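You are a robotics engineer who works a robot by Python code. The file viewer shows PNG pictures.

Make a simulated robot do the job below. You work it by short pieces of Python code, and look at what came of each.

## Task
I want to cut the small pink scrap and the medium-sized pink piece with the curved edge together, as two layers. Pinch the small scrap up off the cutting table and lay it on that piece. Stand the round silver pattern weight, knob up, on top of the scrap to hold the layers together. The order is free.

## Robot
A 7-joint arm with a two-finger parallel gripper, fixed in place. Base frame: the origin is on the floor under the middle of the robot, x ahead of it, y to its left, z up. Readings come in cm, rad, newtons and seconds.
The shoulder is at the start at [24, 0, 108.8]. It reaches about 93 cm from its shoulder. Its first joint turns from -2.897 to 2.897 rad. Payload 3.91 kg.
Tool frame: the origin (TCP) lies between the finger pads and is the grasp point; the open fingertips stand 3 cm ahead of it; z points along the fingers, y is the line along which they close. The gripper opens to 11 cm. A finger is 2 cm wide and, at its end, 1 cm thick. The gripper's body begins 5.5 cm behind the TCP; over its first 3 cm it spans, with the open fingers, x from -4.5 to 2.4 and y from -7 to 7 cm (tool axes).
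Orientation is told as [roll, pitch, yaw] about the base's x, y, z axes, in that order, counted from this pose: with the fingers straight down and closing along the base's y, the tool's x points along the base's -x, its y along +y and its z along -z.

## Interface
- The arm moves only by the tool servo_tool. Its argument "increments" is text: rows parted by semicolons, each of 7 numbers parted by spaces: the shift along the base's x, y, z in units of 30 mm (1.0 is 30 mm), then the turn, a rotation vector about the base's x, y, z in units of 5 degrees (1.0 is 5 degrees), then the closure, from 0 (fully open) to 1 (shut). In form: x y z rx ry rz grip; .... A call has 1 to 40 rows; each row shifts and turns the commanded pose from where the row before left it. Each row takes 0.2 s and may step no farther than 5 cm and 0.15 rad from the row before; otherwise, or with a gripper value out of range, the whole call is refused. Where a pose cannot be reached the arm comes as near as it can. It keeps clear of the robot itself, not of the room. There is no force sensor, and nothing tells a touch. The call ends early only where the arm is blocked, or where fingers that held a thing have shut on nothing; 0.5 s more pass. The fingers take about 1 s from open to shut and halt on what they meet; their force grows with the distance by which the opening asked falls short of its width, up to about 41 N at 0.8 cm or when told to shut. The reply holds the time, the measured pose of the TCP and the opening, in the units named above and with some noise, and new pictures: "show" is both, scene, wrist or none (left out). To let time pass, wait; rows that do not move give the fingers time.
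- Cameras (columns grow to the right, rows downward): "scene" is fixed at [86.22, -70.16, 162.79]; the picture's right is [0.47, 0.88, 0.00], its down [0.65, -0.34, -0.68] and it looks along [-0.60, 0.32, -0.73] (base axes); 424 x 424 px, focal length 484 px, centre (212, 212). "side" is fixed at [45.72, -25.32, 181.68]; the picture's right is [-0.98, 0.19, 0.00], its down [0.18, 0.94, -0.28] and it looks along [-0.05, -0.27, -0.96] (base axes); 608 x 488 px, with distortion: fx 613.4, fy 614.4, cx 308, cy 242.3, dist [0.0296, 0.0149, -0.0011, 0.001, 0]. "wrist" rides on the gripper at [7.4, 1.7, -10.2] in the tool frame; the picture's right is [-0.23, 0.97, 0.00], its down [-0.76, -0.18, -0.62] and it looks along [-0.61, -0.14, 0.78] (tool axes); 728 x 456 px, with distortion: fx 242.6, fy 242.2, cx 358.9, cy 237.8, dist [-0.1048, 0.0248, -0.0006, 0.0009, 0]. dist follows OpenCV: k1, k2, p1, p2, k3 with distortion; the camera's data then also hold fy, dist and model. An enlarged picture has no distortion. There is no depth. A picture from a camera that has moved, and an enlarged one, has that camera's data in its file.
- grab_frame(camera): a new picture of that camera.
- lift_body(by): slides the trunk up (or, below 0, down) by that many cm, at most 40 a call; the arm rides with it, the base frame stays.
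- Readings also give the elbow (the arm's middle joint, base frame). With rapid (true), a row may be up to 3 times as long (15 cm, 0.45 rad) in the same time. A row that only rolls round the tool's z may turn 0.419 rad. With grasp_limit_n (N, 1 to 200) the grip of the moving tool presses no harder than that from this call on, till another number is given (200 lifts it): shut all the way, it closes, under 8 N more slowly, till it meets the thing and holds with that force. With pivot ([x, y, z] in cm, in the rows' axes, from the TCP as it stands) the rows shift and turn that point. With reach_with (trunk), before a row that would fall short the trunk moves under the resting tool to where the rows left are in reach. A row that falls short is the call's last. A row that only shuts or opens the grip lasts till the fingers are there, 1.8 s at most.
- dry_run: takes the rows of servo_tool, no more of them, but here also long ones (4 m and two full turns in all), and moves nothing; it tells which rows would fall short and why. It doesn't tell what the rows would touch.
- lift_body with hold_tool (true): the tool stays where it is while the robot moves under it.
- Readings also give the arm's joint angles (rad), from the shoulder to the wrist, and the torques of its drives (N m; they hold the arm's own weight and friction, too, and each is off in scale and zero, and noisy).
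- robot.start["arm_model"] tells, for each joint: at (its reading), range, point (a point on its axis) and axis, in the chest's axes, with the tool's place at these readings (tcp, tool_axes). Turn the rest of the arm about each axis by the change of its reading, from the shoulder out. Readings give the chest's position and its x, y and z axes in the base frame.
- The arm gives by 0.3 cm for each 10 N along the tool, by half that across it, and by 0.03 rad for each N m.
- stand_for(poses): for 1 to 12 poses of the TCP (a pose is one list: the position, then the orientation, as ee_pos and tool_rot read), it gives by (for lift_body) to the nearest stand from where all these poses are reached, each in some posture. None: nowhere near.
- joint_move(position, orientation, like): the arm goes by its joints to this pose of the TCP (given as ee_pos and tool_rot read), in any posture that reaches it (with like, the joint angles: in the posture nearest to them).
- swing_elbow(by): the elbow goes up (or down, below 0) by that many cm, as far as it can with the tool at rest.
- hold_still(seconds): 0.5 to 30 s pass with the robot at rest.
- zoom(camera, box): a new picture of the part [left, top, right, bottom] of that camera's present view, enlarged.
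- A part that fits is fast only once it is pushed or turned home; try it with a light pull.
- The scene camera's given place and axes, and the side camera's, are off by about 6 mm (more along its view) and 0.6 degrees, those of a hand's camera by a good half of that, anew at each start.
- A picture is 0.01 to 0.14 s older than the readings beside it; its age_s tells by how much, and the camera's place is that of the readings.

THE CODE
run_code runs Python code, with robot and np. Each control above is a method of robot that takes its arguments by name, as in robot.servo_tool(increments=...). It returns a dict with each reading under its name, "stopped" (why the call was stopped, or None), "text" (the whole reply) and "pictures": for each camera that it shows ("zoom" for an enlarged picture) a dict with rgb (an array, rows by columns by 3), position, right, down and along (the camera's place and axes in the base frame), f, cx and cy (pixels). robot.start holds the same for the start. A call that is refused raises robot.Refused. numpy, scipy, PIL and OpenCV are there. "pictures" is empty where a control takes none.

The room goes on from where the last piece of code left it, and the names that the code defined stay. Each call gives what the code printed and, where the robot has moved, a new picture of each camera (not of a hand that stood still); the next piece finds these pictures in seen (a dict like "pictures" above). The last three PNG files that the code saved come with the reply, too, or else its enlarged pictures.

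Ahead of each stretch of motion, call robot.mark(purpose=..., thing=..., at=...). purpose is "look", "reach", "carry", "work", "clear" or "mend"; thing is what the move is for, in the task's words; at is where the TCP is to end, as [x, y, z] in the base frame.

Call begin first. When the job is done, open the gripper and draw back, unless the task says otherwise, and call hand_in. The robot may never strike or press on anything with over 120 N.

Request:
begin()

```text
The code runs in /workdir/runs/start0.
time_s: 0.0
ee_pos: [6.97, -40.12, 118.31]
tool_rot: [-0.001, 0.001, -0.002]
width: 10.99
joint angles: [1.026, 1.962, 1.101, 1.696, 1.089, 1.946, 0.23]
joint torques: [-0.5, 14.95, -7.05, -2.28, -0.04, -0.05, 0.11]
elbow: [38.2, -29.5, 124.08]
trunk travel left (down, up): [-60.3, 7.9]
chest position: [13.86, 0.02, 108.76]
chest axes: [[1.0, 0.0, 0.0], [0.0, 1.0, 0.0], [0.0, 0.0, 1.0]]
at 0 s; pictures: scene, wrist, side
```

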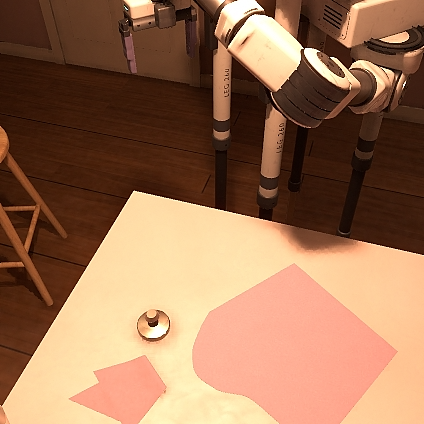

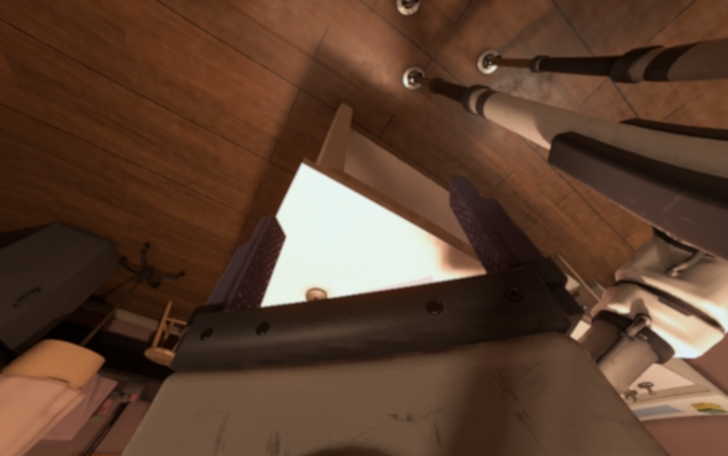

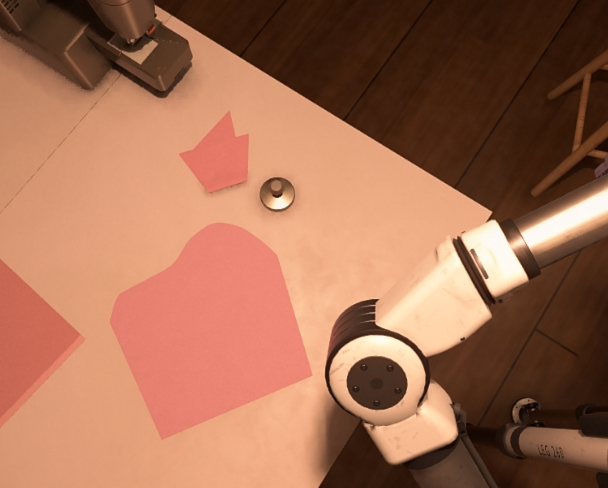

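```python
print(robot.start.keys())
for k,v in robot.start.items():
    if k not in('pictures',): print(k, v)
for c,p in robot.start['pictures'].items():
    print(c,{k:v for k,v in p.items() if k!='rgb'})
from PIL import Image
z1=robot.zoom(camera='side',box=[160,95,310,230])
z2=robot.zoom(camera='scene',box=[55,290,190,424])
Image.fromarray(z1['pictures']['zoom']['rgb']).save('a.png')
Image.fromarray(z2['pictures']['zoom']['rgb']).save('b.png')
for z in (z1,z2): print({k:v for k,v in z['pictures']['zoom'].items() if k!='rgb'}, z['pictures']['zoom']['rgb'].shape)
```

```text
dict_keys(['stopped', 'text', 'time_s', 'ee_pos', 'tool_rot', 'width', 'joint angles', 'joint torques', 'elbow', 'trunk travel left (down, up)', 'chest position', 'chest axes', 'pictures', 'arm_model'])
stopped None
text time_s: 0.0
ee_pos: [6.97, -40.12, 118.31]
tool_rot: [-0.001, 0.001, -0.002]
width: 10.99
joint angles: [1.026, 1.962, 1.101, 1.696, 1.089, 1.946, 0.23]
joint torques: [-0.5, 14.95, -7.05, -2.28, -0.04, -0.05, 0.11]
elbow: [38.2, -29.5, 124.08]
trunk travel left (down, up): [-60.3, 7.9]
chest position: [13.86, 0.02, 108.76]
chest axes: [[1.0, 0.0, 0.0], [0.0, 1.0, 0.0], [0.0, 0.0, 1.0]]
time_s 0.0
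ee_pos [6.97, -40.12, 118.31]
tool_rot [-0.001, 0.001, -0.002]
width 10.99
joint angles [1.026, 1.962, 1.101, 1.696, 1.089, 1.946, 0.23]
joint torques [-0.5, 14.95, -7.05, -2.28, -0.04, -0.05, 0.11]
elbow [38.2, -29.5, 124.08]
trunk travel left (down, up) [-60.3, 7.9]
chest position [13.86, 0.02, 108.76]
chest axes [[1.0, 0.0, 0.0], [0.0, 1.0, 0.0], [0.0, 0.0, 1.0]]
arm_model {'at': [1.02695, 1.96192, 1.1013, 1.69681, 1.08909, 1.94622, 0.23021], 'range': [[-2.86234, 2.86234], [-1.15192, 2.16421], [-2.56563, 2.56563], [0.03491, 2.56563], [-2.86234, 2.86234], [-2.00713, 2.00713], [-3.00197, 3.00197]], 'point': [[10.0, 0.0, 10.0], [10.0, 0.0, 0.0], [15.17, -8.54, 4.12], [24.21, -29.59, 15.2], [15.08, -34.94, 20.95], [-7.1, -40.13, 29.93], [-7.1, -40.13, 22.93]], 'axis': [[0.0, 0.0, -1.0], [-0.8557, -0.5175, 0.0], [0.4784, -0.7911, 0.3812], [-0.2113, -0.525, -0.8245], [-0.9057, -0.212, 0.367], [0.2278, -0.9737, -0.0003], [-0.0005, 0.0001, -1.0]], 'slides': [False, False, False, False, False, False, False], 'tcp': [-7.11, -40.12, 9.43], 'tool_axes': [[-1.0, 0.0005, 0.0005], [0.0005, 1.0, 0.0001], [-0.0005, 0.0001, -1.0]]}
scene {'position': array([ 86.22, -70.16, 162.79]), 'right': array([0.4682, 0.8836, 0.    ]), 'down': array([ 0.6495, -0.3441, -0.678 ]), 'along': array([-0.5991,  0.3174, -0.735 ]), 'f': 483.9, 'cx': 212.0, 'cy': 212.0, 'age_s': 0.103}
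wrist {'position': array([ -0.53, -38.49, 128.41]), 'right': array([ 0.2291,  0.9734, -0.001 ]), 'down': array([ 0.7621, -0.1786,  0.6224]), 'along': array([ 0.6056, -0.1434, -0.7827]), 'f': 242.6, 'cx': 358.9, 'cy': 237.8, 'fy': 242.2, 'dist': array([-0.1048,  0.0248, -0.0006,  0.0009,  0.    ]), 'model': 'radial', 'age_s': 0.105}
side {'position': array([ 45.72, -25.32, 181.68]), 'right': array([-0.9822,  0.1876,  0.    ]), 'down': array([ 0.1802,  0.9438, -0.2771]), 'along': array([-0.052 , -0.2722, -0.9608]), 'f': 613.4, 'cx': 308.0, 'cy': 242.3, 'fy': 614.4, 'dist': array([ 0.0296,  0.0149, -0.0011,  0.001 ,  0.    ]), 'model': 'radial', 'age_s': 0.128}
{'position': array([ 45.72, -25.32, 181.68]), 'right': array([-0.9822,  0.1876,  0.    ]), 'down': array([ 0.1802,  0.9438, -0.2771]), 'along': array([-0.052 , -0.2722, -0.9608]), 'f': 2218.2, 'cx': 567.6, 'cy': 530.5, 'age_s': 0.128} (486, 608, 3)
{'position': array([ 86.22, -70.16, 162.79]), 'right': array([0.4682, 0.8836, 0.    ]), 'down': array([ 0.6495, -0.3441, -0.678 ]), 'along': array([-0.5991,  0.3174, -0.735 ]), 'f': 1519.9, 'cx': 493.1, 'cy': -241.8, 'age_s': 0.103} (424, 424, 3)
at 0 s; pictures: a.png, b.png
```

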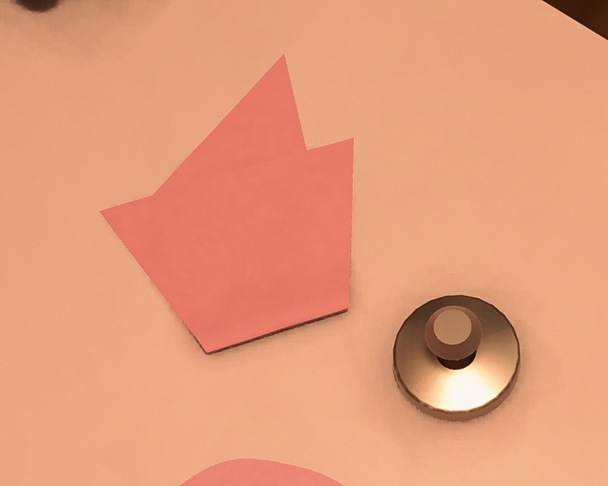

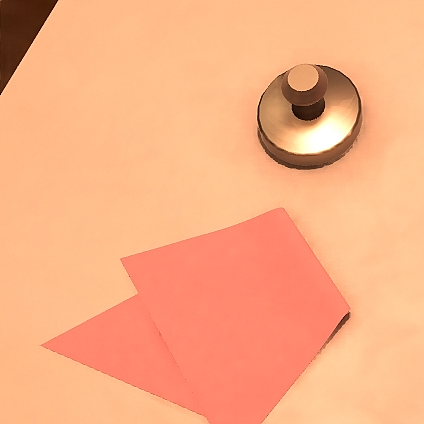

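```python
import cv2
def Z(cam,box):
    return robot.zoom(camera=cam,box=box)['pictures']['zoom']
def enh(rgb,lo=1,hi=99):
    a=rgb.astype(float); o=np.zeros_like(a)
    for c in range(3):
        l,h=np.percentile(a[...,c],[lo,hi]); o[...,c]=(a[...,c]-l)/(h-l+1e-6)*255
    return o.clip(0,255).astype(np.uint8)
zs=Z('side',[165,105,265,200]); zc=Z('scene',[62,340,172,424])
Image.fromarray(zs['rgb']).resize((1216,972),Image.LANCZOS).save('a.png')
Image.fromarray(zc['rgb']).resize((zc['rgb'].shape[1]*2,zc['rgb'].shape[0]*2),Image.LANCZOS).save('b.png')
zd=Z('scene',[125,350,185,410])
Image.fromarray(zd['rgb']).resize((848,848),Image.LANCZOS).save('c.png')
print(zs['rgb'].shape,zc['rgb'].shape)
```

```text
(486, 608, 3) (424, 424, 3)
at 0 s; pictures: a.png, b.png, c.png
```

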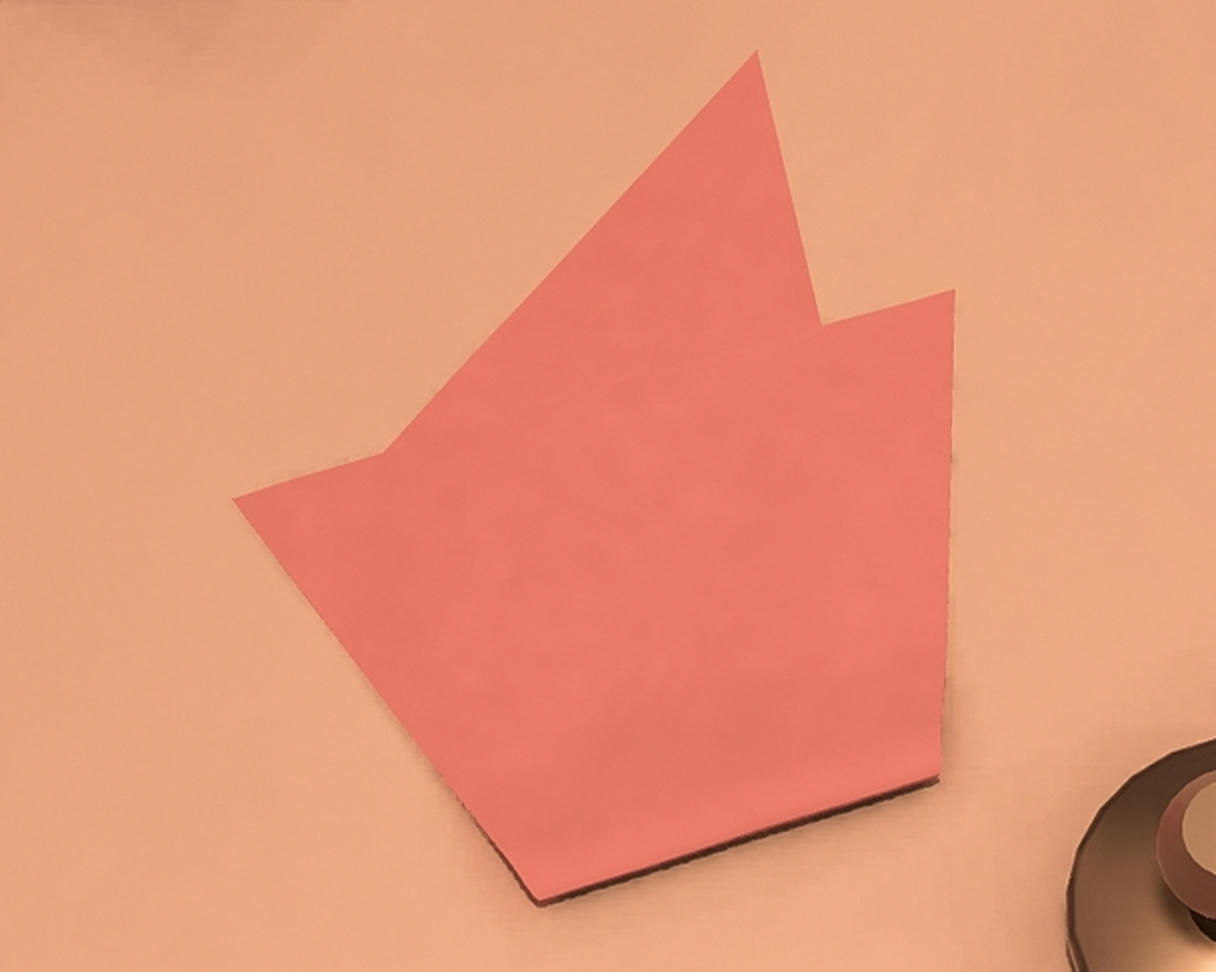

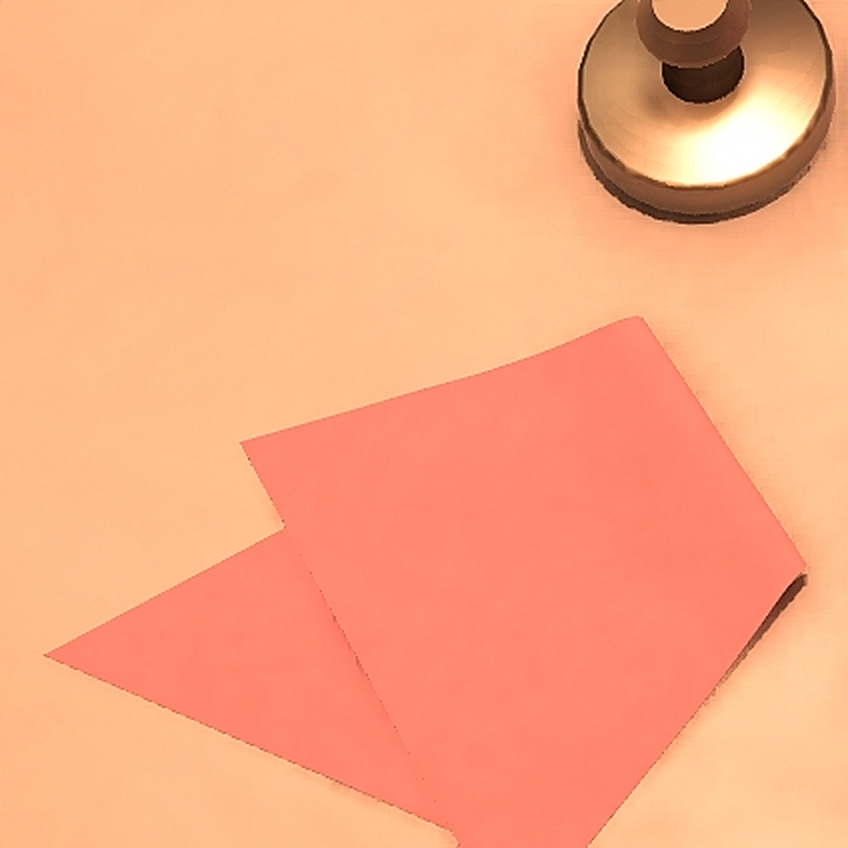

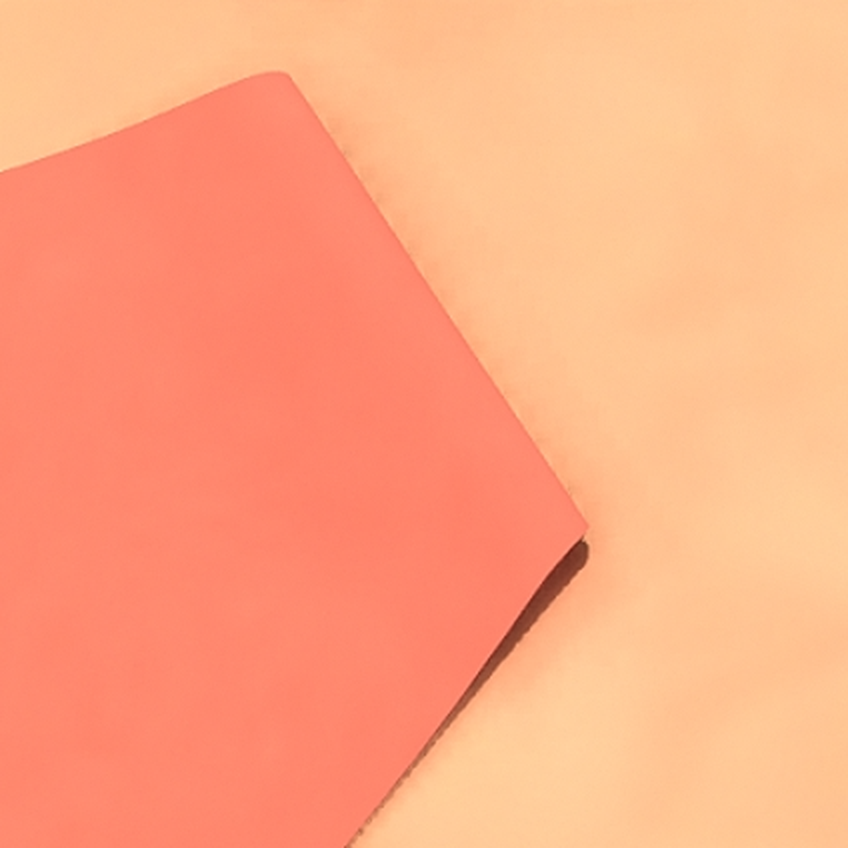

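```python
def ray(p,u,v):
    fx=p['f']; fy=p.get('fy',fx)
    if 'dist' in p and p['dist'] is not None:
        K=np.array([[fx,0,p['cx']],[0,fy,p['cy']],[0,0,1]],float)
        x,y=cv2.undistortPointsIter(np.array([[[u,v]]],float),K,np.array(p['dist'],float),None,None,(cv2.TERM_CRITERIA_COUNT|cv2.TERM_CRITERIA_EPS,100,1e-9))[0,0]
    else: x,y=(u-p['cx'])/fx,(v-p['cy'])/fy
    d=np.array(p['along'])+x*np.array(p['right'])+y*np.array(p['down'])
    return np.array(p['position'],float),d/np.linalg.norm(d)
def onz(p,u,v,z):
    o,d=ray(p,u,v); return o+d*(z-o[2])/d[2]
def tri(*obs):
    A=np.zeros((3,3));b=np.zeros(3);rs=[]
    for p,u,v in obs:
        o,d=ray(p,u,v);M=np.eye(3)-np.outer(d,d);A+=M;b+=M@o;rs.append((o,M))
    X=np.linalg.solve(A,b)
    return X,[np.linalg.norm(M@(X-o)) for o,M in rs]
def proj(p,X):
    X=np.array(X,float)-p['position']; x,y,z=X@p['right'],X@p['down'],X@p['along']
    x/=z;y/=z
    if 'dist' in p:
        k1,k2,p1,p2,k3=p['dist'];r=x*x+y*y;s=1+k1*r+k2*r*r+k3*r**3
        x,y=x*s+2*p1*x*y+p2*(r+2*x*x),y*s+p1*(r+2*y*y)+2*p2*x*y
    return np.array([p['f']*x+p['cx'],p.get('fy',p['f'])*y+p['cy']])
np.set_printoptions(precision=2,suppress=True)
pairs={'apex':((757,50),(44,655)),'notch':((821,325),(286,527)),'rc':((955,290),(240,442)),'foldR':((940,775),(642,318)),'foldL':((540,900),(806,567)),'notchL':((385,452),(455,832))}
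for k,(a,b) in pairs.items():
    print(k,tri((zs,a[0]/2,a[1]/2),(zc,b[0]/2,b[1]/2)))
S=robot.start['pictures']['side'];C=robot.start['pictures']['scene'];W0=robot.start['pictures']['wrist']
for k,(a,b) in {'tablecorner':((492,212),(134,191)),'p1':((311,376),(294,264)),'p2':((162,439),(397,351)),'p3':((277,256),(210,313))}.items():
    print(k,tri((S,*a),(C,*b)))
print(tri((S,492,212),(C,134,191),(W0,302,163)))
A1=z1['pictures']['zoom'];A2=z2['pictures']['zoom']
print('knob top',tri((A1,452,326),(A2,303,77)))
zw=Z('side',[250,170,305,218]); zv=Z('scene',[125,297,183,352])
Image.fromarray(zw['rgb']).resize((1216,972),Image.LANCZOS).save('a.png')
Image.fromarray(zv['rgb']).resize((848,848),Image.LANCZOS).save('b.png')
Image.fromarray(S['rgb']).resize((1216,976),Image.LANCZOS).save('c.png')
```

```text
apex (array([ 49.6 , -76.38,  88.72]), [np.float64(0.4771318921929914), np.float64(0.47713189219300894)])
notch (array([ 49.36, -71.27,  88.8 ]), [np.float64(0.5066091538248455), np.float64(0.5066091538248609)])
rc (array([ 47.14, -71.51,  88.71]), [np.float64(0.5032835547348168), np.float64(0.5032835547348169)])
foldR (array([ 48.73, -63.12,  89.15]), [np.float64(0.49575649441782965), np.float64(0.4957564944178413)])
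foldL (array([ 55.22, -62.26,  89.09]), [np.float64(0.4998632678137903), np.float64(0.49986326781378204)])
notchL (array([ 56.62, -70.4 ,  88.71]), [np.float64(0.5503262504804656), np.float64(0.5503262504804738)])
tablecorner (array([ 11.39, -50.57,  88.42]), [np.float64(0.7416178929378752), np.float64(0.7416178929378647)])
p1 (array([ 44.5 , -30.99,  88.61]), [np.float64(0.5178836011685193), np.float64(0.5178836011685225)])
p2 (array([ 67.26, -26.36,  88.93]), [np.float64(0.557237227126797), np.float64(0.5572372271268164)])
p3 (array([ 46.29, -50.02,  88.47]), [np.float64(0.5800782025417758), np.float64(0.5800782025417768)])
(array([ 11.87, -50.78,  89.18]), [np.float64(0.7120601267701429), np.float64(0.9248111024701011), np.float64(0.5020710137760889)])
knob top (array([ 44.42, -59.81,  93.19]), [np.float64(0.520683867152879), np.float64(0.5206838671528841)])
at 0 s; pictures: a.png, b.png, c.png
```

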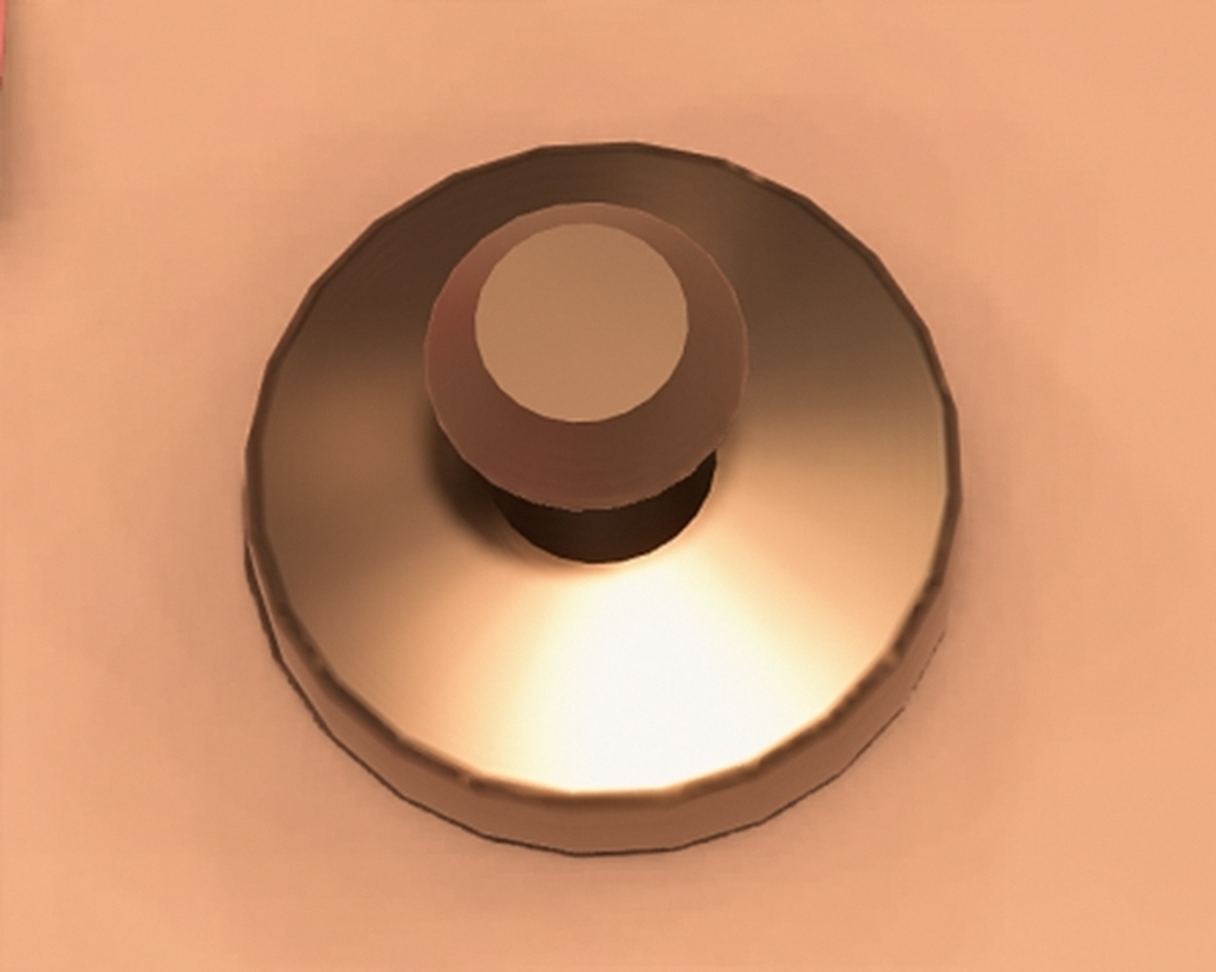

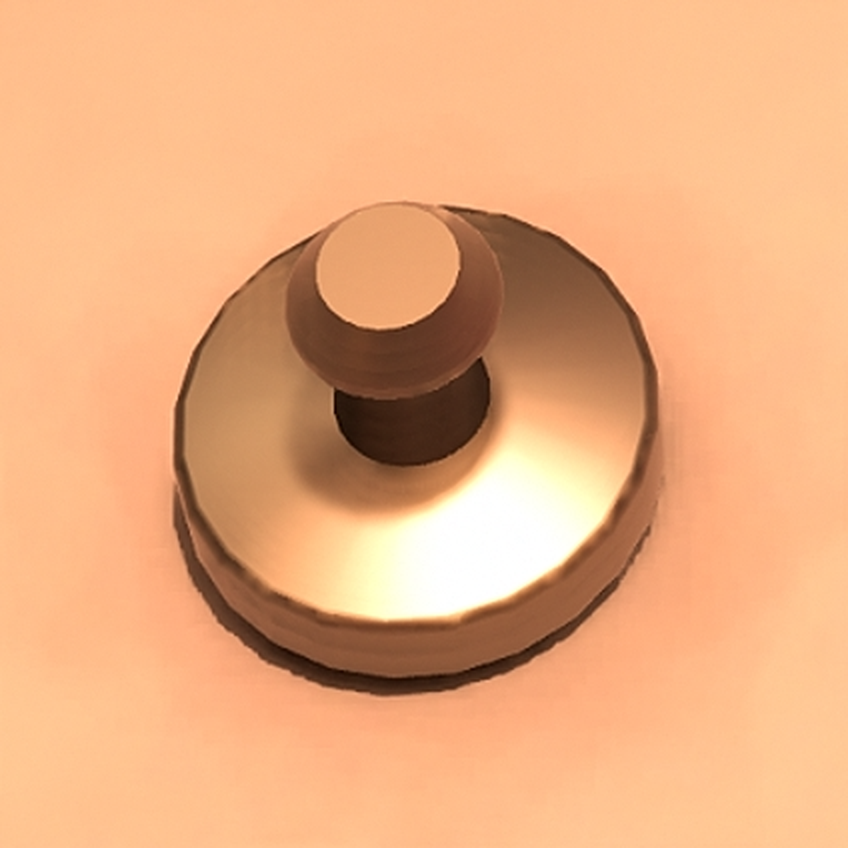

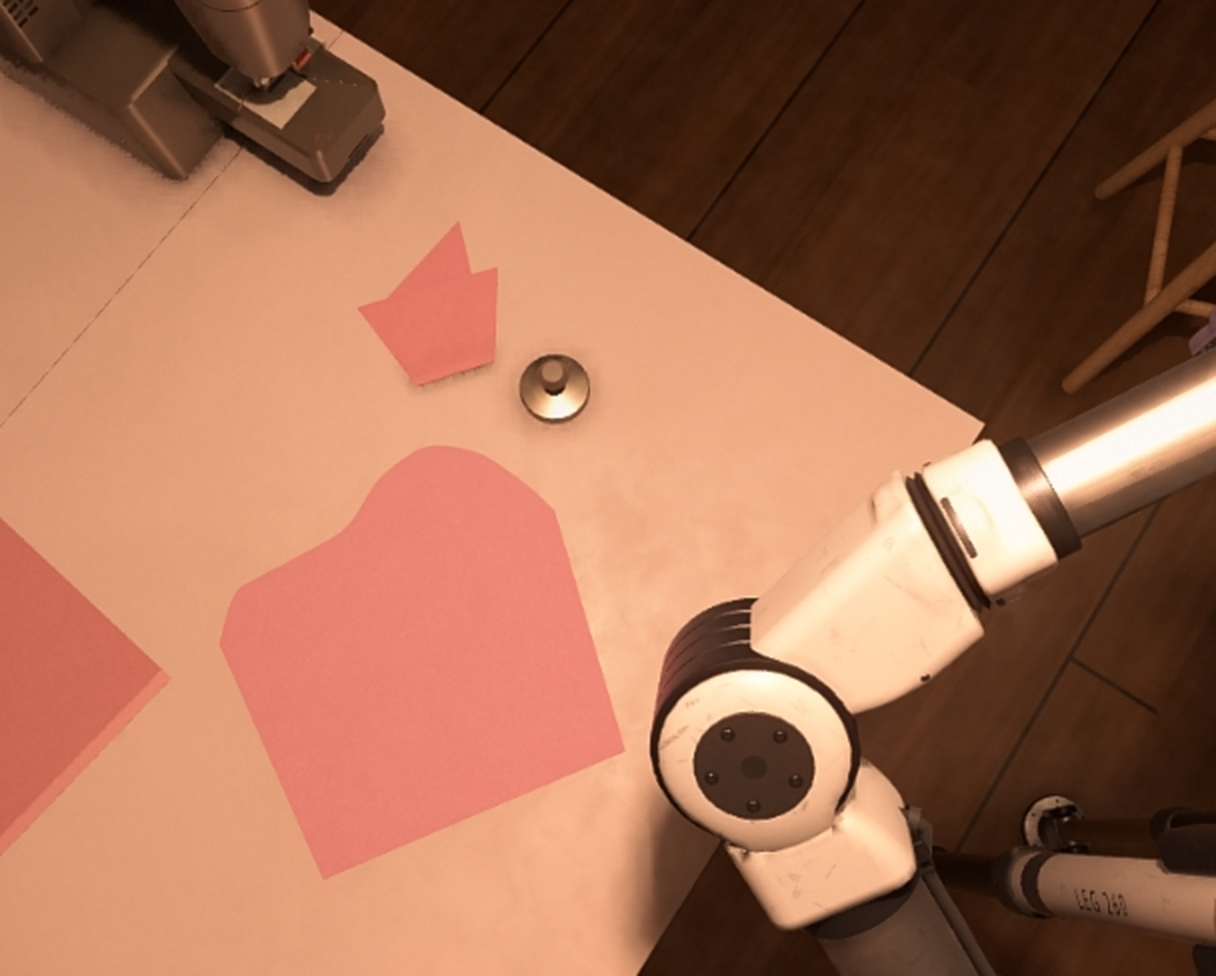

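```python
zf=Z('scene',[110,0,210,90])
Image.fromarray(enh(zf['rgb'])).resize((848,848),Image.LANCZOS).save('a.png')
zw0=Z('wrist',[230,140,530,330])
Image.fromarray(zw0['rgb']).resize((1456,912),Image.LANCZOS).save('b.png')
print(zw0['rgb'].shape)
for y in (-5.5,5.5):
  for x in (-1,1):
    X=np.array([6.97+x,-40.12+y,115.31]); print(X,proj(zf,X)*2,proj(zw0,X)*2)
print(robot.stand_for(poses=[[52.1,-63.8,91.7,0,0,-1.44],[52.1,-63.8,104,0,0,-1.44],[44.4,-59.8,93,0,0,-1.44],[57,-37,92,0,0,-1.44]])['text'])
d=(np.array([52.1,-63.8,104])-robot.start['ee_pos'])/3
print(robot.dry_run(increments=f"{d[0]} {d[1]} {d[2]} 0 0 {-82.5/5} 0.15; 0 0 {-12.3/3} 0 0 0 0.15")['text'])
```

```text
(453, 728, 3)
[  5.97 -45.62 115.31] [146.61 514.92] [235.03 328.98]
[  7.97 -45.62 115.31] [179.9  557.27] [293.83 439.67]
[  5.97 -34.62 115.31] [596.38 397.65] [1041.17  156.97]
[  7.97 -34.62 115.31] [634.22 436.9 ] [1040.45  293.45]
by: None
would fall short: row 1, 2 (row 1: joint 7 at its end (1 is at the shoulder); short by 1.7 cm and 0.052 rad; another posture of the arm reaches the last pose; with reach_with the robot looks for a place from which the rows are in reach)
at 0 s; pictures: scene, wrist, side, a.png, b.png
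```

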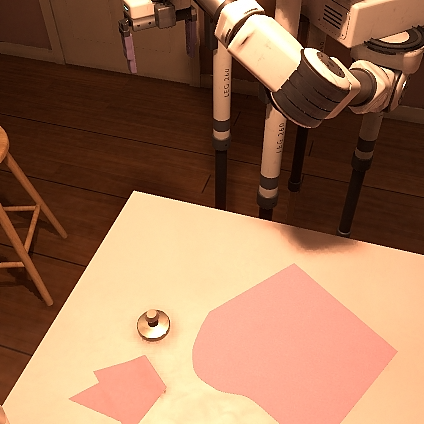

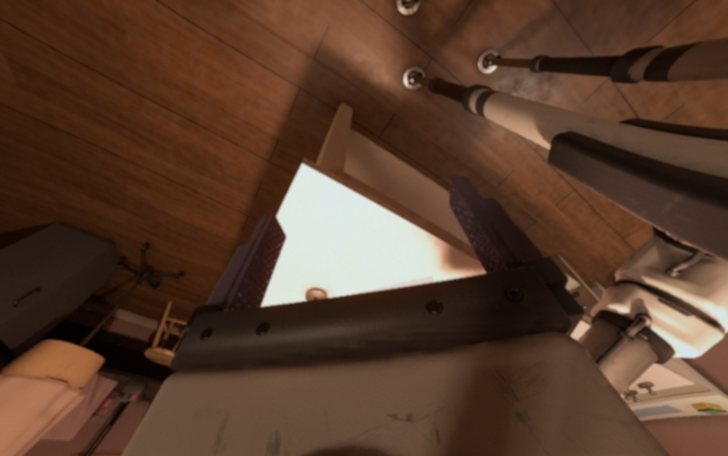

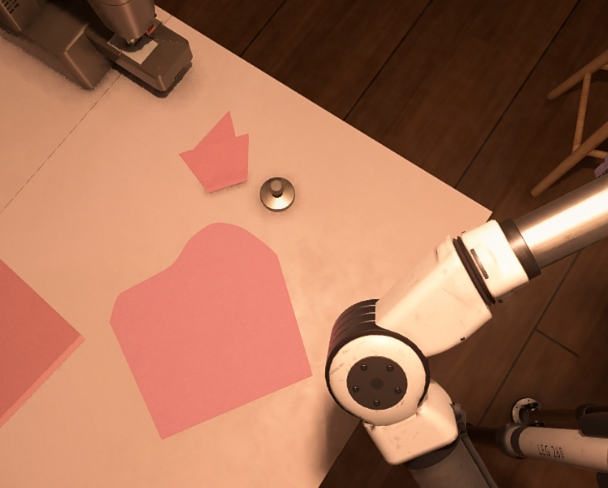

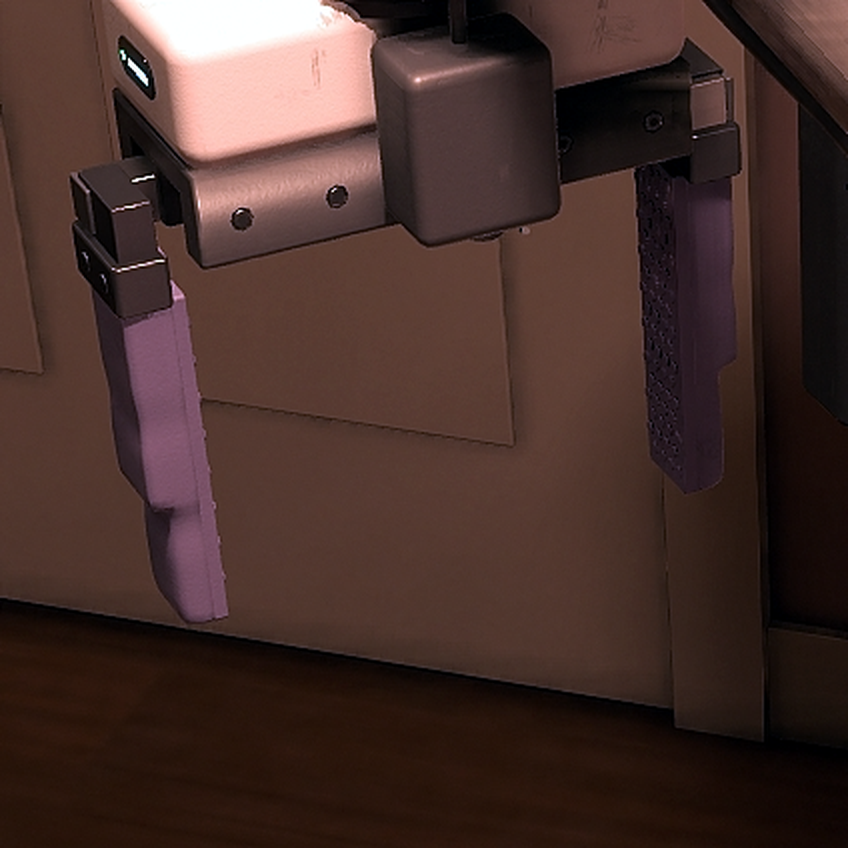

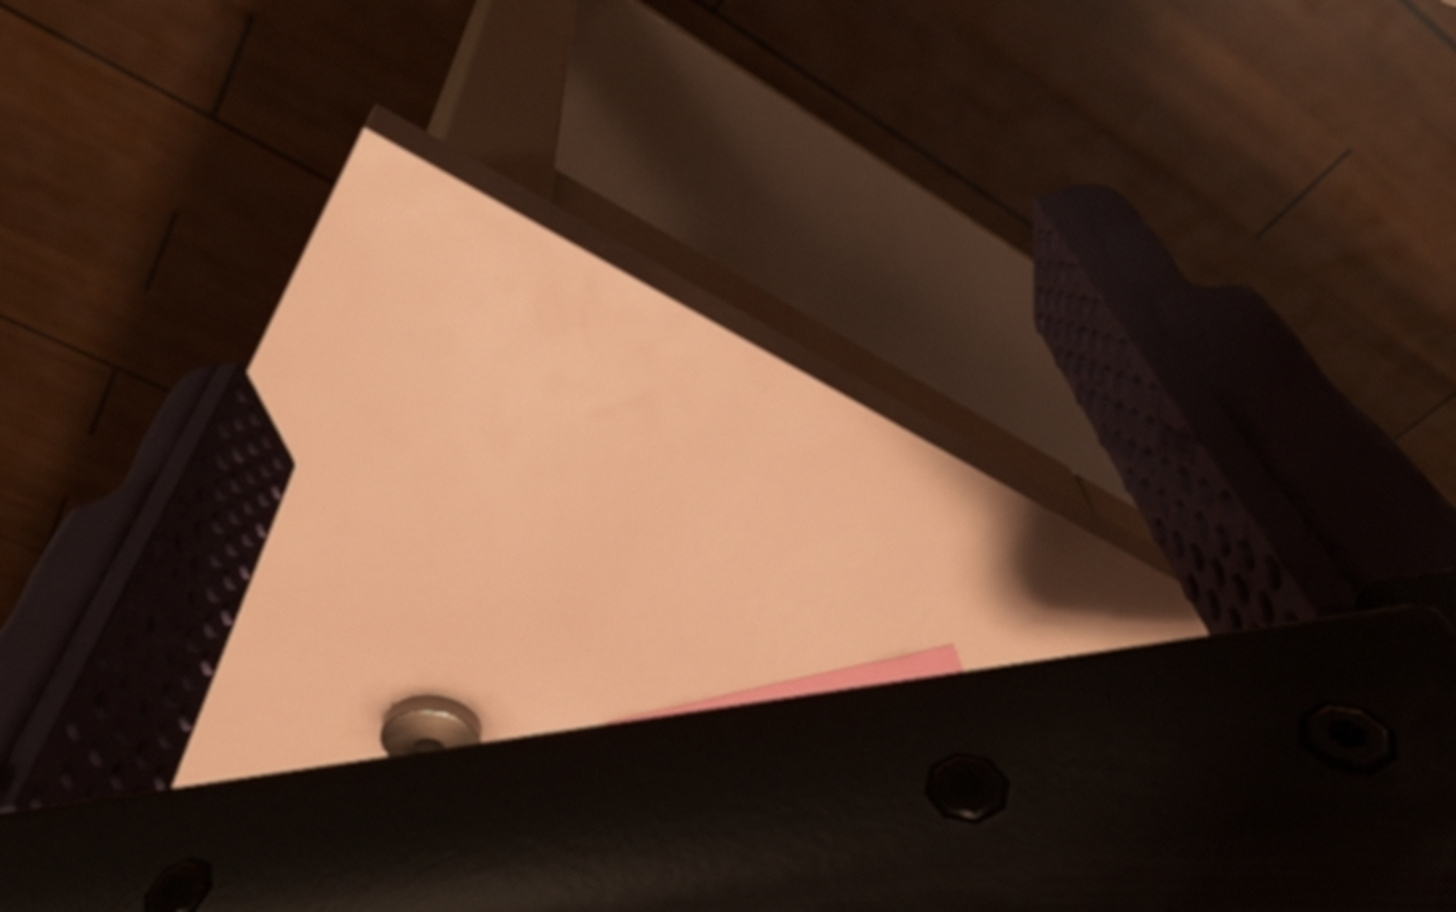

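```python
from scipy.spatial.transform import Rotation as Rot
from scipy.optimize import least_squares
AM=robot.start['arm_model']
def fk(q,chest=np.array([13.86,0.02,108.76])):
    T=np.eye(4);pts=[]
    for i in range(7):
        a=np.array(AM['axis'][i]);p=np.array(AM['point'][i])
        pts.append((T@np.r_[p,1])[:3]+chest)
        R=Rot.from_rotvec(a/np.linalg.norm(a)*(q[i]-AM['at'][i])).as_matrix()
        M=np.eye(4);M[:3,:3]=R;M[:3,3]=p-R@p;T=T@M
    return (T@np.r_[AM['tcp'],1])[:3]+chest,T[:3,:3]@np.array(AM['tool_axes']).T,np.array(pts)
R0=np.diag([-1.,1,-1])
def Rt(rpy): return Rot.from_euler('xyz',rpy).as_matrix()@R0
for yaw in (-82.5,97.5):
  for h in (104,100):
    d=(np.array([52.1,-63.8,h])-robot.start['ee_pos'])/3
    print(yaw,h,robot.dry_run(increments=f"{d[0]} {d[1]} {d[2]} 0 0 {yaw/5} 0.15; 0 0 {(91.7-h)/3} 0 0 0 0.15")['text'])
for p in [[52.1,-63.8,91.7,0,0,-1.44],[52.1,-63.8,100,0,0,-1.44],[52.1,-63.8,91.7,0,0,1.7],[44.4,-59.8,93,0,0,-1.44],[57,-37,92,0,0,-1.44],[57,-37,92,0,0,1.7],[57,-37,92,0,0,0]]:
    print(p,robot.stand_for(poses=[p])['text'])
```

```text
-82.5 104 would fall short: row 1, 2 (row 1: joint 7 at its end (1 is at the shoulder); short by 1.7 cm and 0.052 rad; another posture of the arm reaches the last pose; with reach_with the robot looks for a place from which the rows are in reach)
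-82.5 100 would fall short: row 1, 2 (row 1: joint 7 at its end (1 is at the shoulder); short by 1.2 cm and 0.035 rad; another posture of the arm reaches the last pose; with reach_with the robot looks for a place from which the rows are in reach)
97.5 104 every row is in reach
97.5 100 every row is in reach
[52.1, -63.8, 91.7, 0, 0, -1.44] by: None
[52.1, -63.8, 100, 0, 0, -1.44] by: None
[52.1, -63.8, 91.7, 0, 0, 1.7] by: None
[44.4, -59.8, 93, 0, 0, -1.44] by: 0.0
[57, -37, 92, 0, 0, -1.44] by: 0.0
[57, -37, 92, 0, 0, 1.7] by: 0.0
[57, -37, 92, 0, 0, 0] by: 0.0
at 0 s; pictures: scene, wrist, side
```

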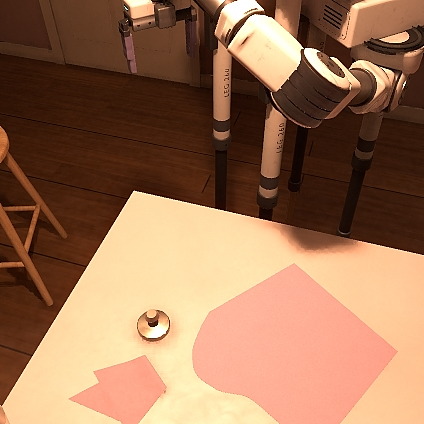

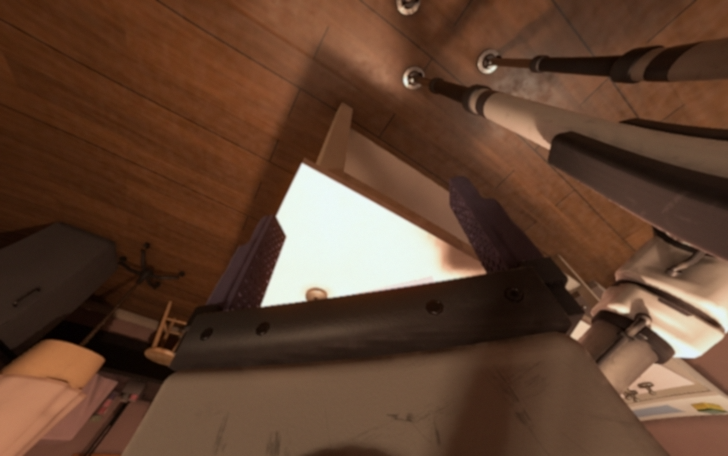

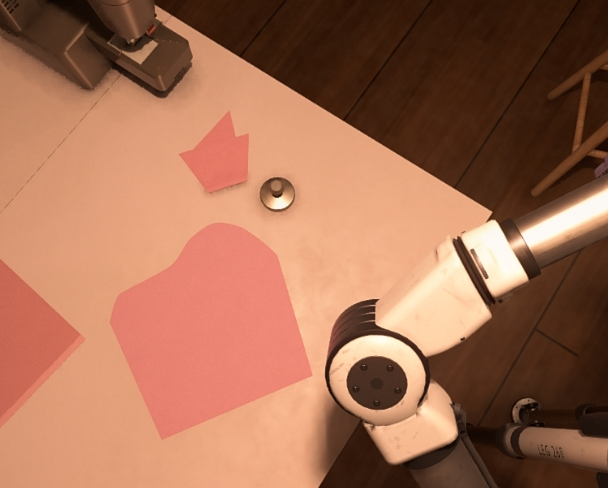

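```python
cmd={'p':np.array(robot.start['ee_pos'],float),'R':Rot.identity(),'g':0.0}
def rows_for(way,rpy=None,g=None,n=None,speed=3.0,turn=0.11,gspan=(0,1),smooth=3.0):
    P=np.vstack([cmd['p']]+[np.array(w,float) for w in way])
    # round the corners
    Q=[P[0]]
    for i in range(1,len(P)-1):
        a,b,c=P[i-1],P[i],P[i+1]
        ra=min(smooth,np.linalg.norm(b-a)/2);rc=min(smooth,np.linalg.norm(c-b)/2)
        s=b+(a-b)/np.linalg.norm(a-b)*ra;e=b+(c-b)/np.linalg.norm(c-b)*rc
        for t in np.linspace(0,1,12): Q.append((1-t)**2*s+2*t*(1-t)*b+t*t*e)
    Q.append(P[-1]);Q=np.array(Q)
    L=np.r_[0,np.cumsum(np.linalg.norm(np.diff(Q,axis=0),axis=1))]
    R1=cmd['R'] if rpy is None else Rot.from_euler('xyz',rpy)
    rv=(R1*cmd['R'].inv()).as_rotvec(); g1=cmd['g'] if g is None else g
    if n is None: n=int(np.clip(np.ceil(1.5*max(L[-1]/speed,np.linalg.norm(rv)/turn)),3,40))
    t=np.linspace(0,1,n+1);s=t*t*(3-2*t)
    X=np.stack([np.interp(s*L[-1],L,Q[:,k]) for k in range(3)],1)
    rows=[]
    for i in range(n):
        d=(X[i+1]-X[i])/3;r=np.degrees(rv*(s[i+1]-s[i]))/5
        gg=cmd['g']+(g1-cmd['g'])*np.clip((t[i+1]-gspan[0])/(gspan[1]-gspan[0]),0,1)
        rows.append(' '.join(f'{v:.5f}' for v in (*d,*r,gg)))
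    return '; '.join(rows),{'p':P[-1].copy(),'R':R1,'g':g1}
log=[]
def go(way,rpy=None,g=None,kw={},**k):
    rows,new=rows_for(way,rpy,g,**k)
    r=robot.servo_tool(increments=rows,**kw);cmd.update(new);log.append((dict(cmd),r))
    print('cmd',cmd['p'],'stopped',r['stopped']);print(r['text']);return r
yaw=np.radians(97.5)
rows,_=rows_for([[52.1,-63.4,100]],[0,0,yaw],0.136,speed=4.2)
t=robot.dry_run(increments=rows)['text'];print(t)
if 'every row' in t:
    robot.mark(purpose='reach',thing='small pink scrap',at=[52.1,-63.4,100])
    r=go([[52.1,-63.4,100]],[0,0,yaw],0.136,speed=4.2)
```

```text
every row is in reach
cmd [ 52.1 -63.4 100. ] stopped None
time_s: 5.5
ee_pos: [51.85, -63.52, 99.85]
tool_rot: [0.004, -0.002, 1.701]
width: 9.39
joint angles: [0.815, 1.752, 1.595, 0.672, 1.435, 1.7, -0.054]
joint torques: [-0.94, 24.31, -5.2, 0.25, 0.03, -0.13, 0.1]
elbow: [45.62, -28.15, 115.17]
joints allow a turn about the tool's z of: [2.967, -2.967]
trunk travel left (down, up): [-60.3, 7.9]
chest position: [13.86, 0.03, 108.78]
chest axes: [[1.0, 0.0, 0.0], [0.0, 1.0, -0.0001], [0.0, 0.0001, 1.0]]
at 5 s; pictures: scene, wrist, side
```

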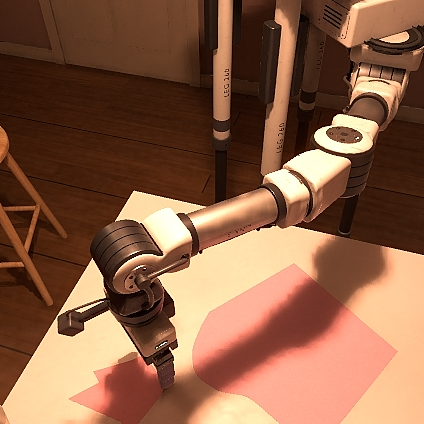

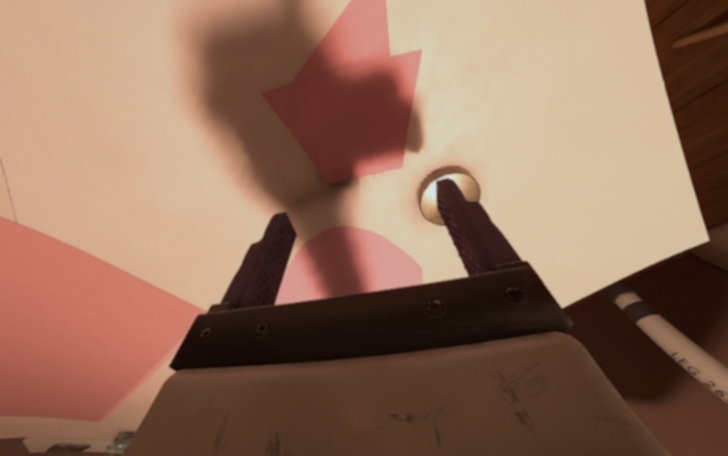

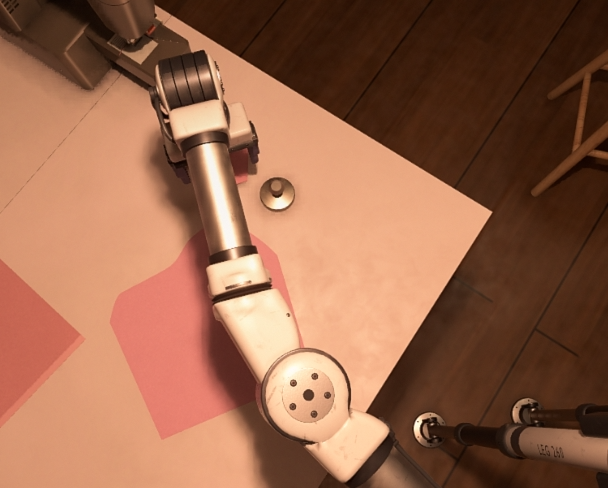

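```python
H1=dict(seen)
def save(p,name,s=2,gam=1.0):
    a=(255*(p['rgb']/255.)**gam).astype(np.uint8)
    Image.fromarray(a).resize((a.shape[1]*s,a.shape[0]*s),Image.LANCZOS).save(name)
w1=Z('wrist',[220,35,520,245]); save(w1,'a.png',2,0.7)
c1=Z('scene',[120,330,200,410]); save(c1,'b.png',2,0.7)
s1=Z('side',[155,110,275,200]); save(s1,'c.png',2,0.7)
print({k:v for k,v in w1.items() if k!='rgb'})
for i in range(4):
    g=robot.grab_frame(camera='wrist');print(g['text'][:200],g['pictures']['wrist']['position'])
```

```text
{'position': array([ 51.2 , -71.12, 110.02]), 'right': array([-1.  ,  0.1 ,  0.01]), 'down': array([0.08, 0.78, 0.62]), 'along': array([ 0.06,  0.62, -0.78]), 'f': 474.4, 'cx': 340.0, 'cy': 438.5, 'age_s': 0.104}
taken [ 51.2  -71.12 110.02]
taken [ 51.2  -71.12 110.02]
taken [ 51.2  -71.12 110.02]
taken [ 51.2  -71.12 110.02]
at 5 s; pictures: a.png, b.png, c.png
```

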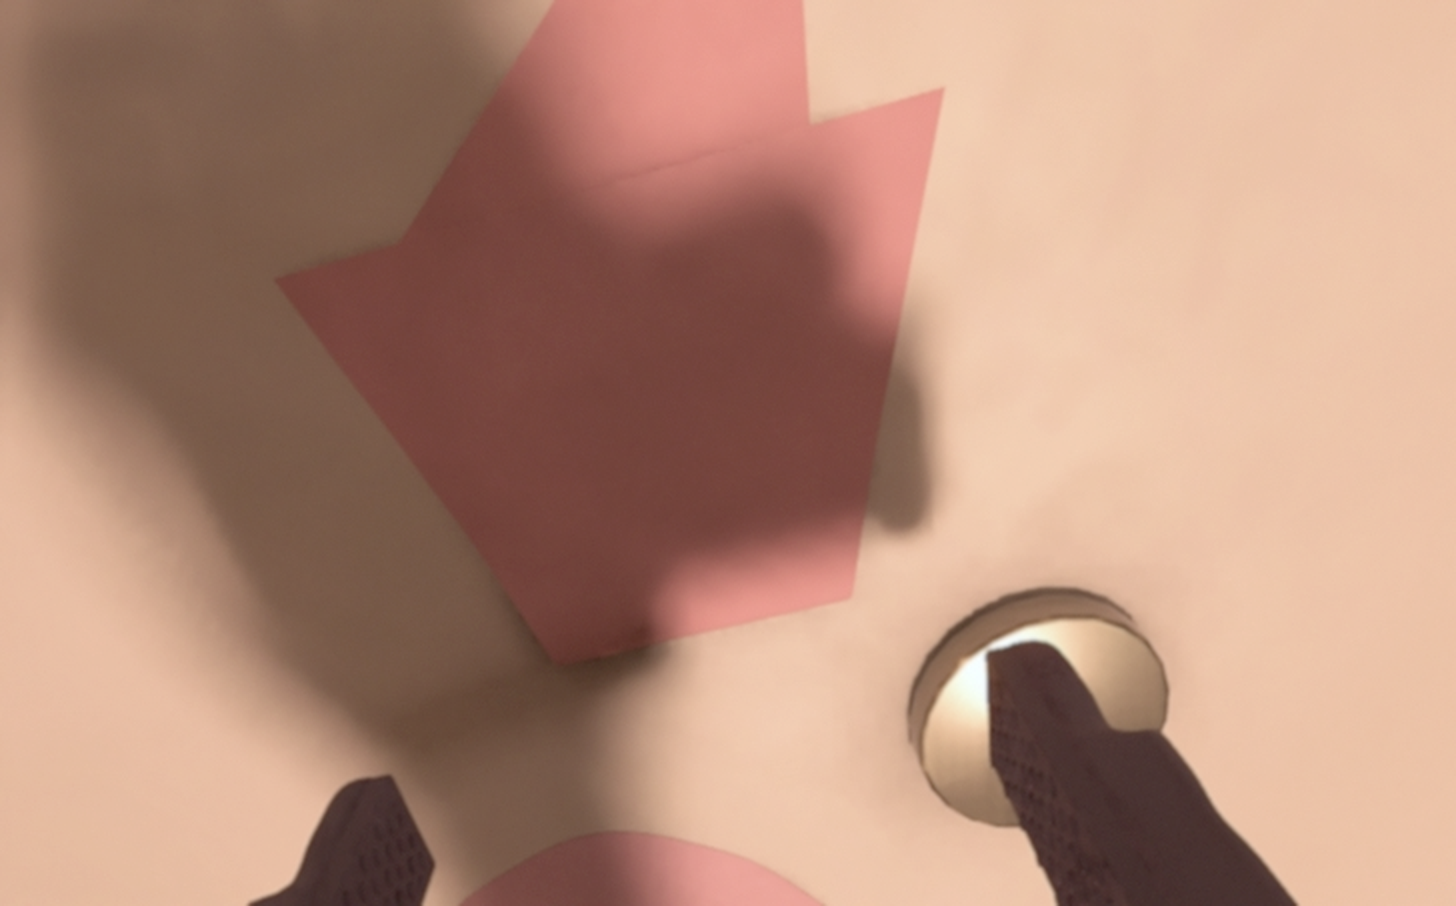

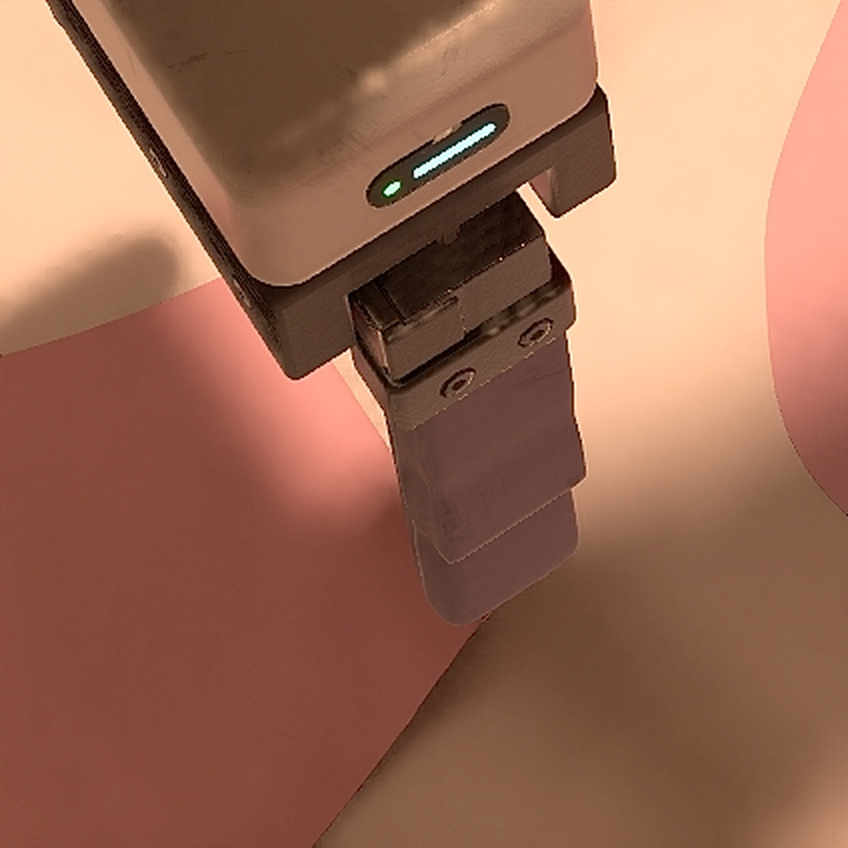

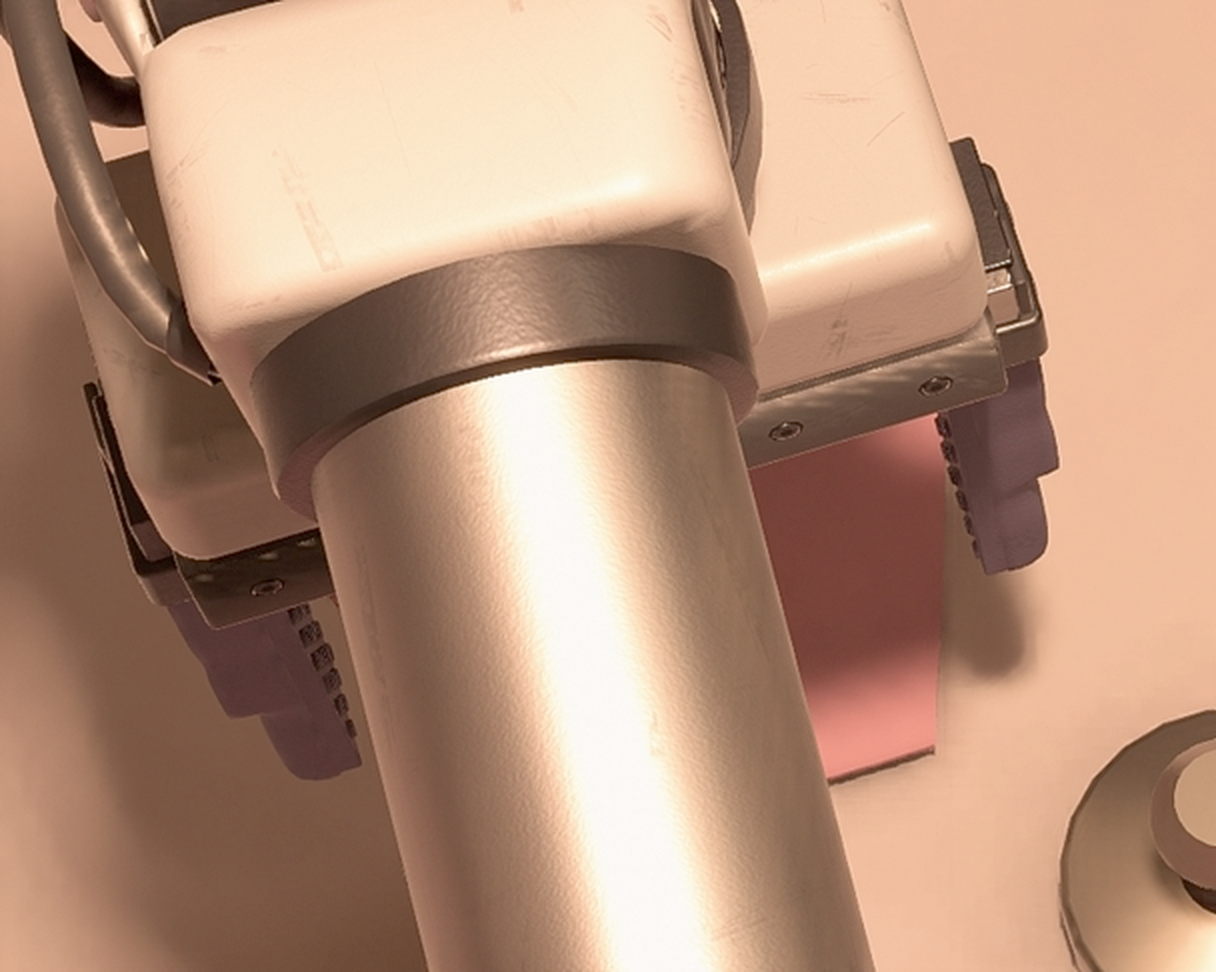

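```python
def patch(cam,u,v,h=20):
    return Z(cam,[max(0,u-h),max(0,v-h),u+h,v+h])
def refine(p,src,u,v,win=14):
    o,d=ray(src,u,v);uv=proj(p,o+d*50)
    g=p['rgb'][...,1].astype(np.float32)
    c=cv2.cornerSubPix(cv2.GaussianBlur(g,(0,0),1.5),np.array([[uv]],np.float32),(win,win),(2,2),(3,100,0.001))[0,0]
    return c
items=[('tc','side',492,212),('tc','scene',134,191),('tc','wrist',709,240),('p1','scene',294,264),('p2','side',162,439),('p2','scene',397,351)]
extra=[];tiles=[]
for n,cam,u,v in items:
    p=patch(cam,u,v,18 if cam=='wrist' else 25);c=refine(p,H1[cam],u,v,22);extra.append((n,cam,p,c))
    im=p['rgb'].copy();cv2.circle(im,tuple(int(round(x)) for x in c),3,(0,255,0),1)
    im=cv2.getRectSubPix(im,(120,120),tuple(float(x) for x in c));tiles.append(cv2.resize(im,(360,360)))
Image.fromarray(np.vstack([np.hstack(tiles[:3]),np.hstack(tiles[3:])])).save('a.png')
```

```text
at 5 s; pictures: a.png
```

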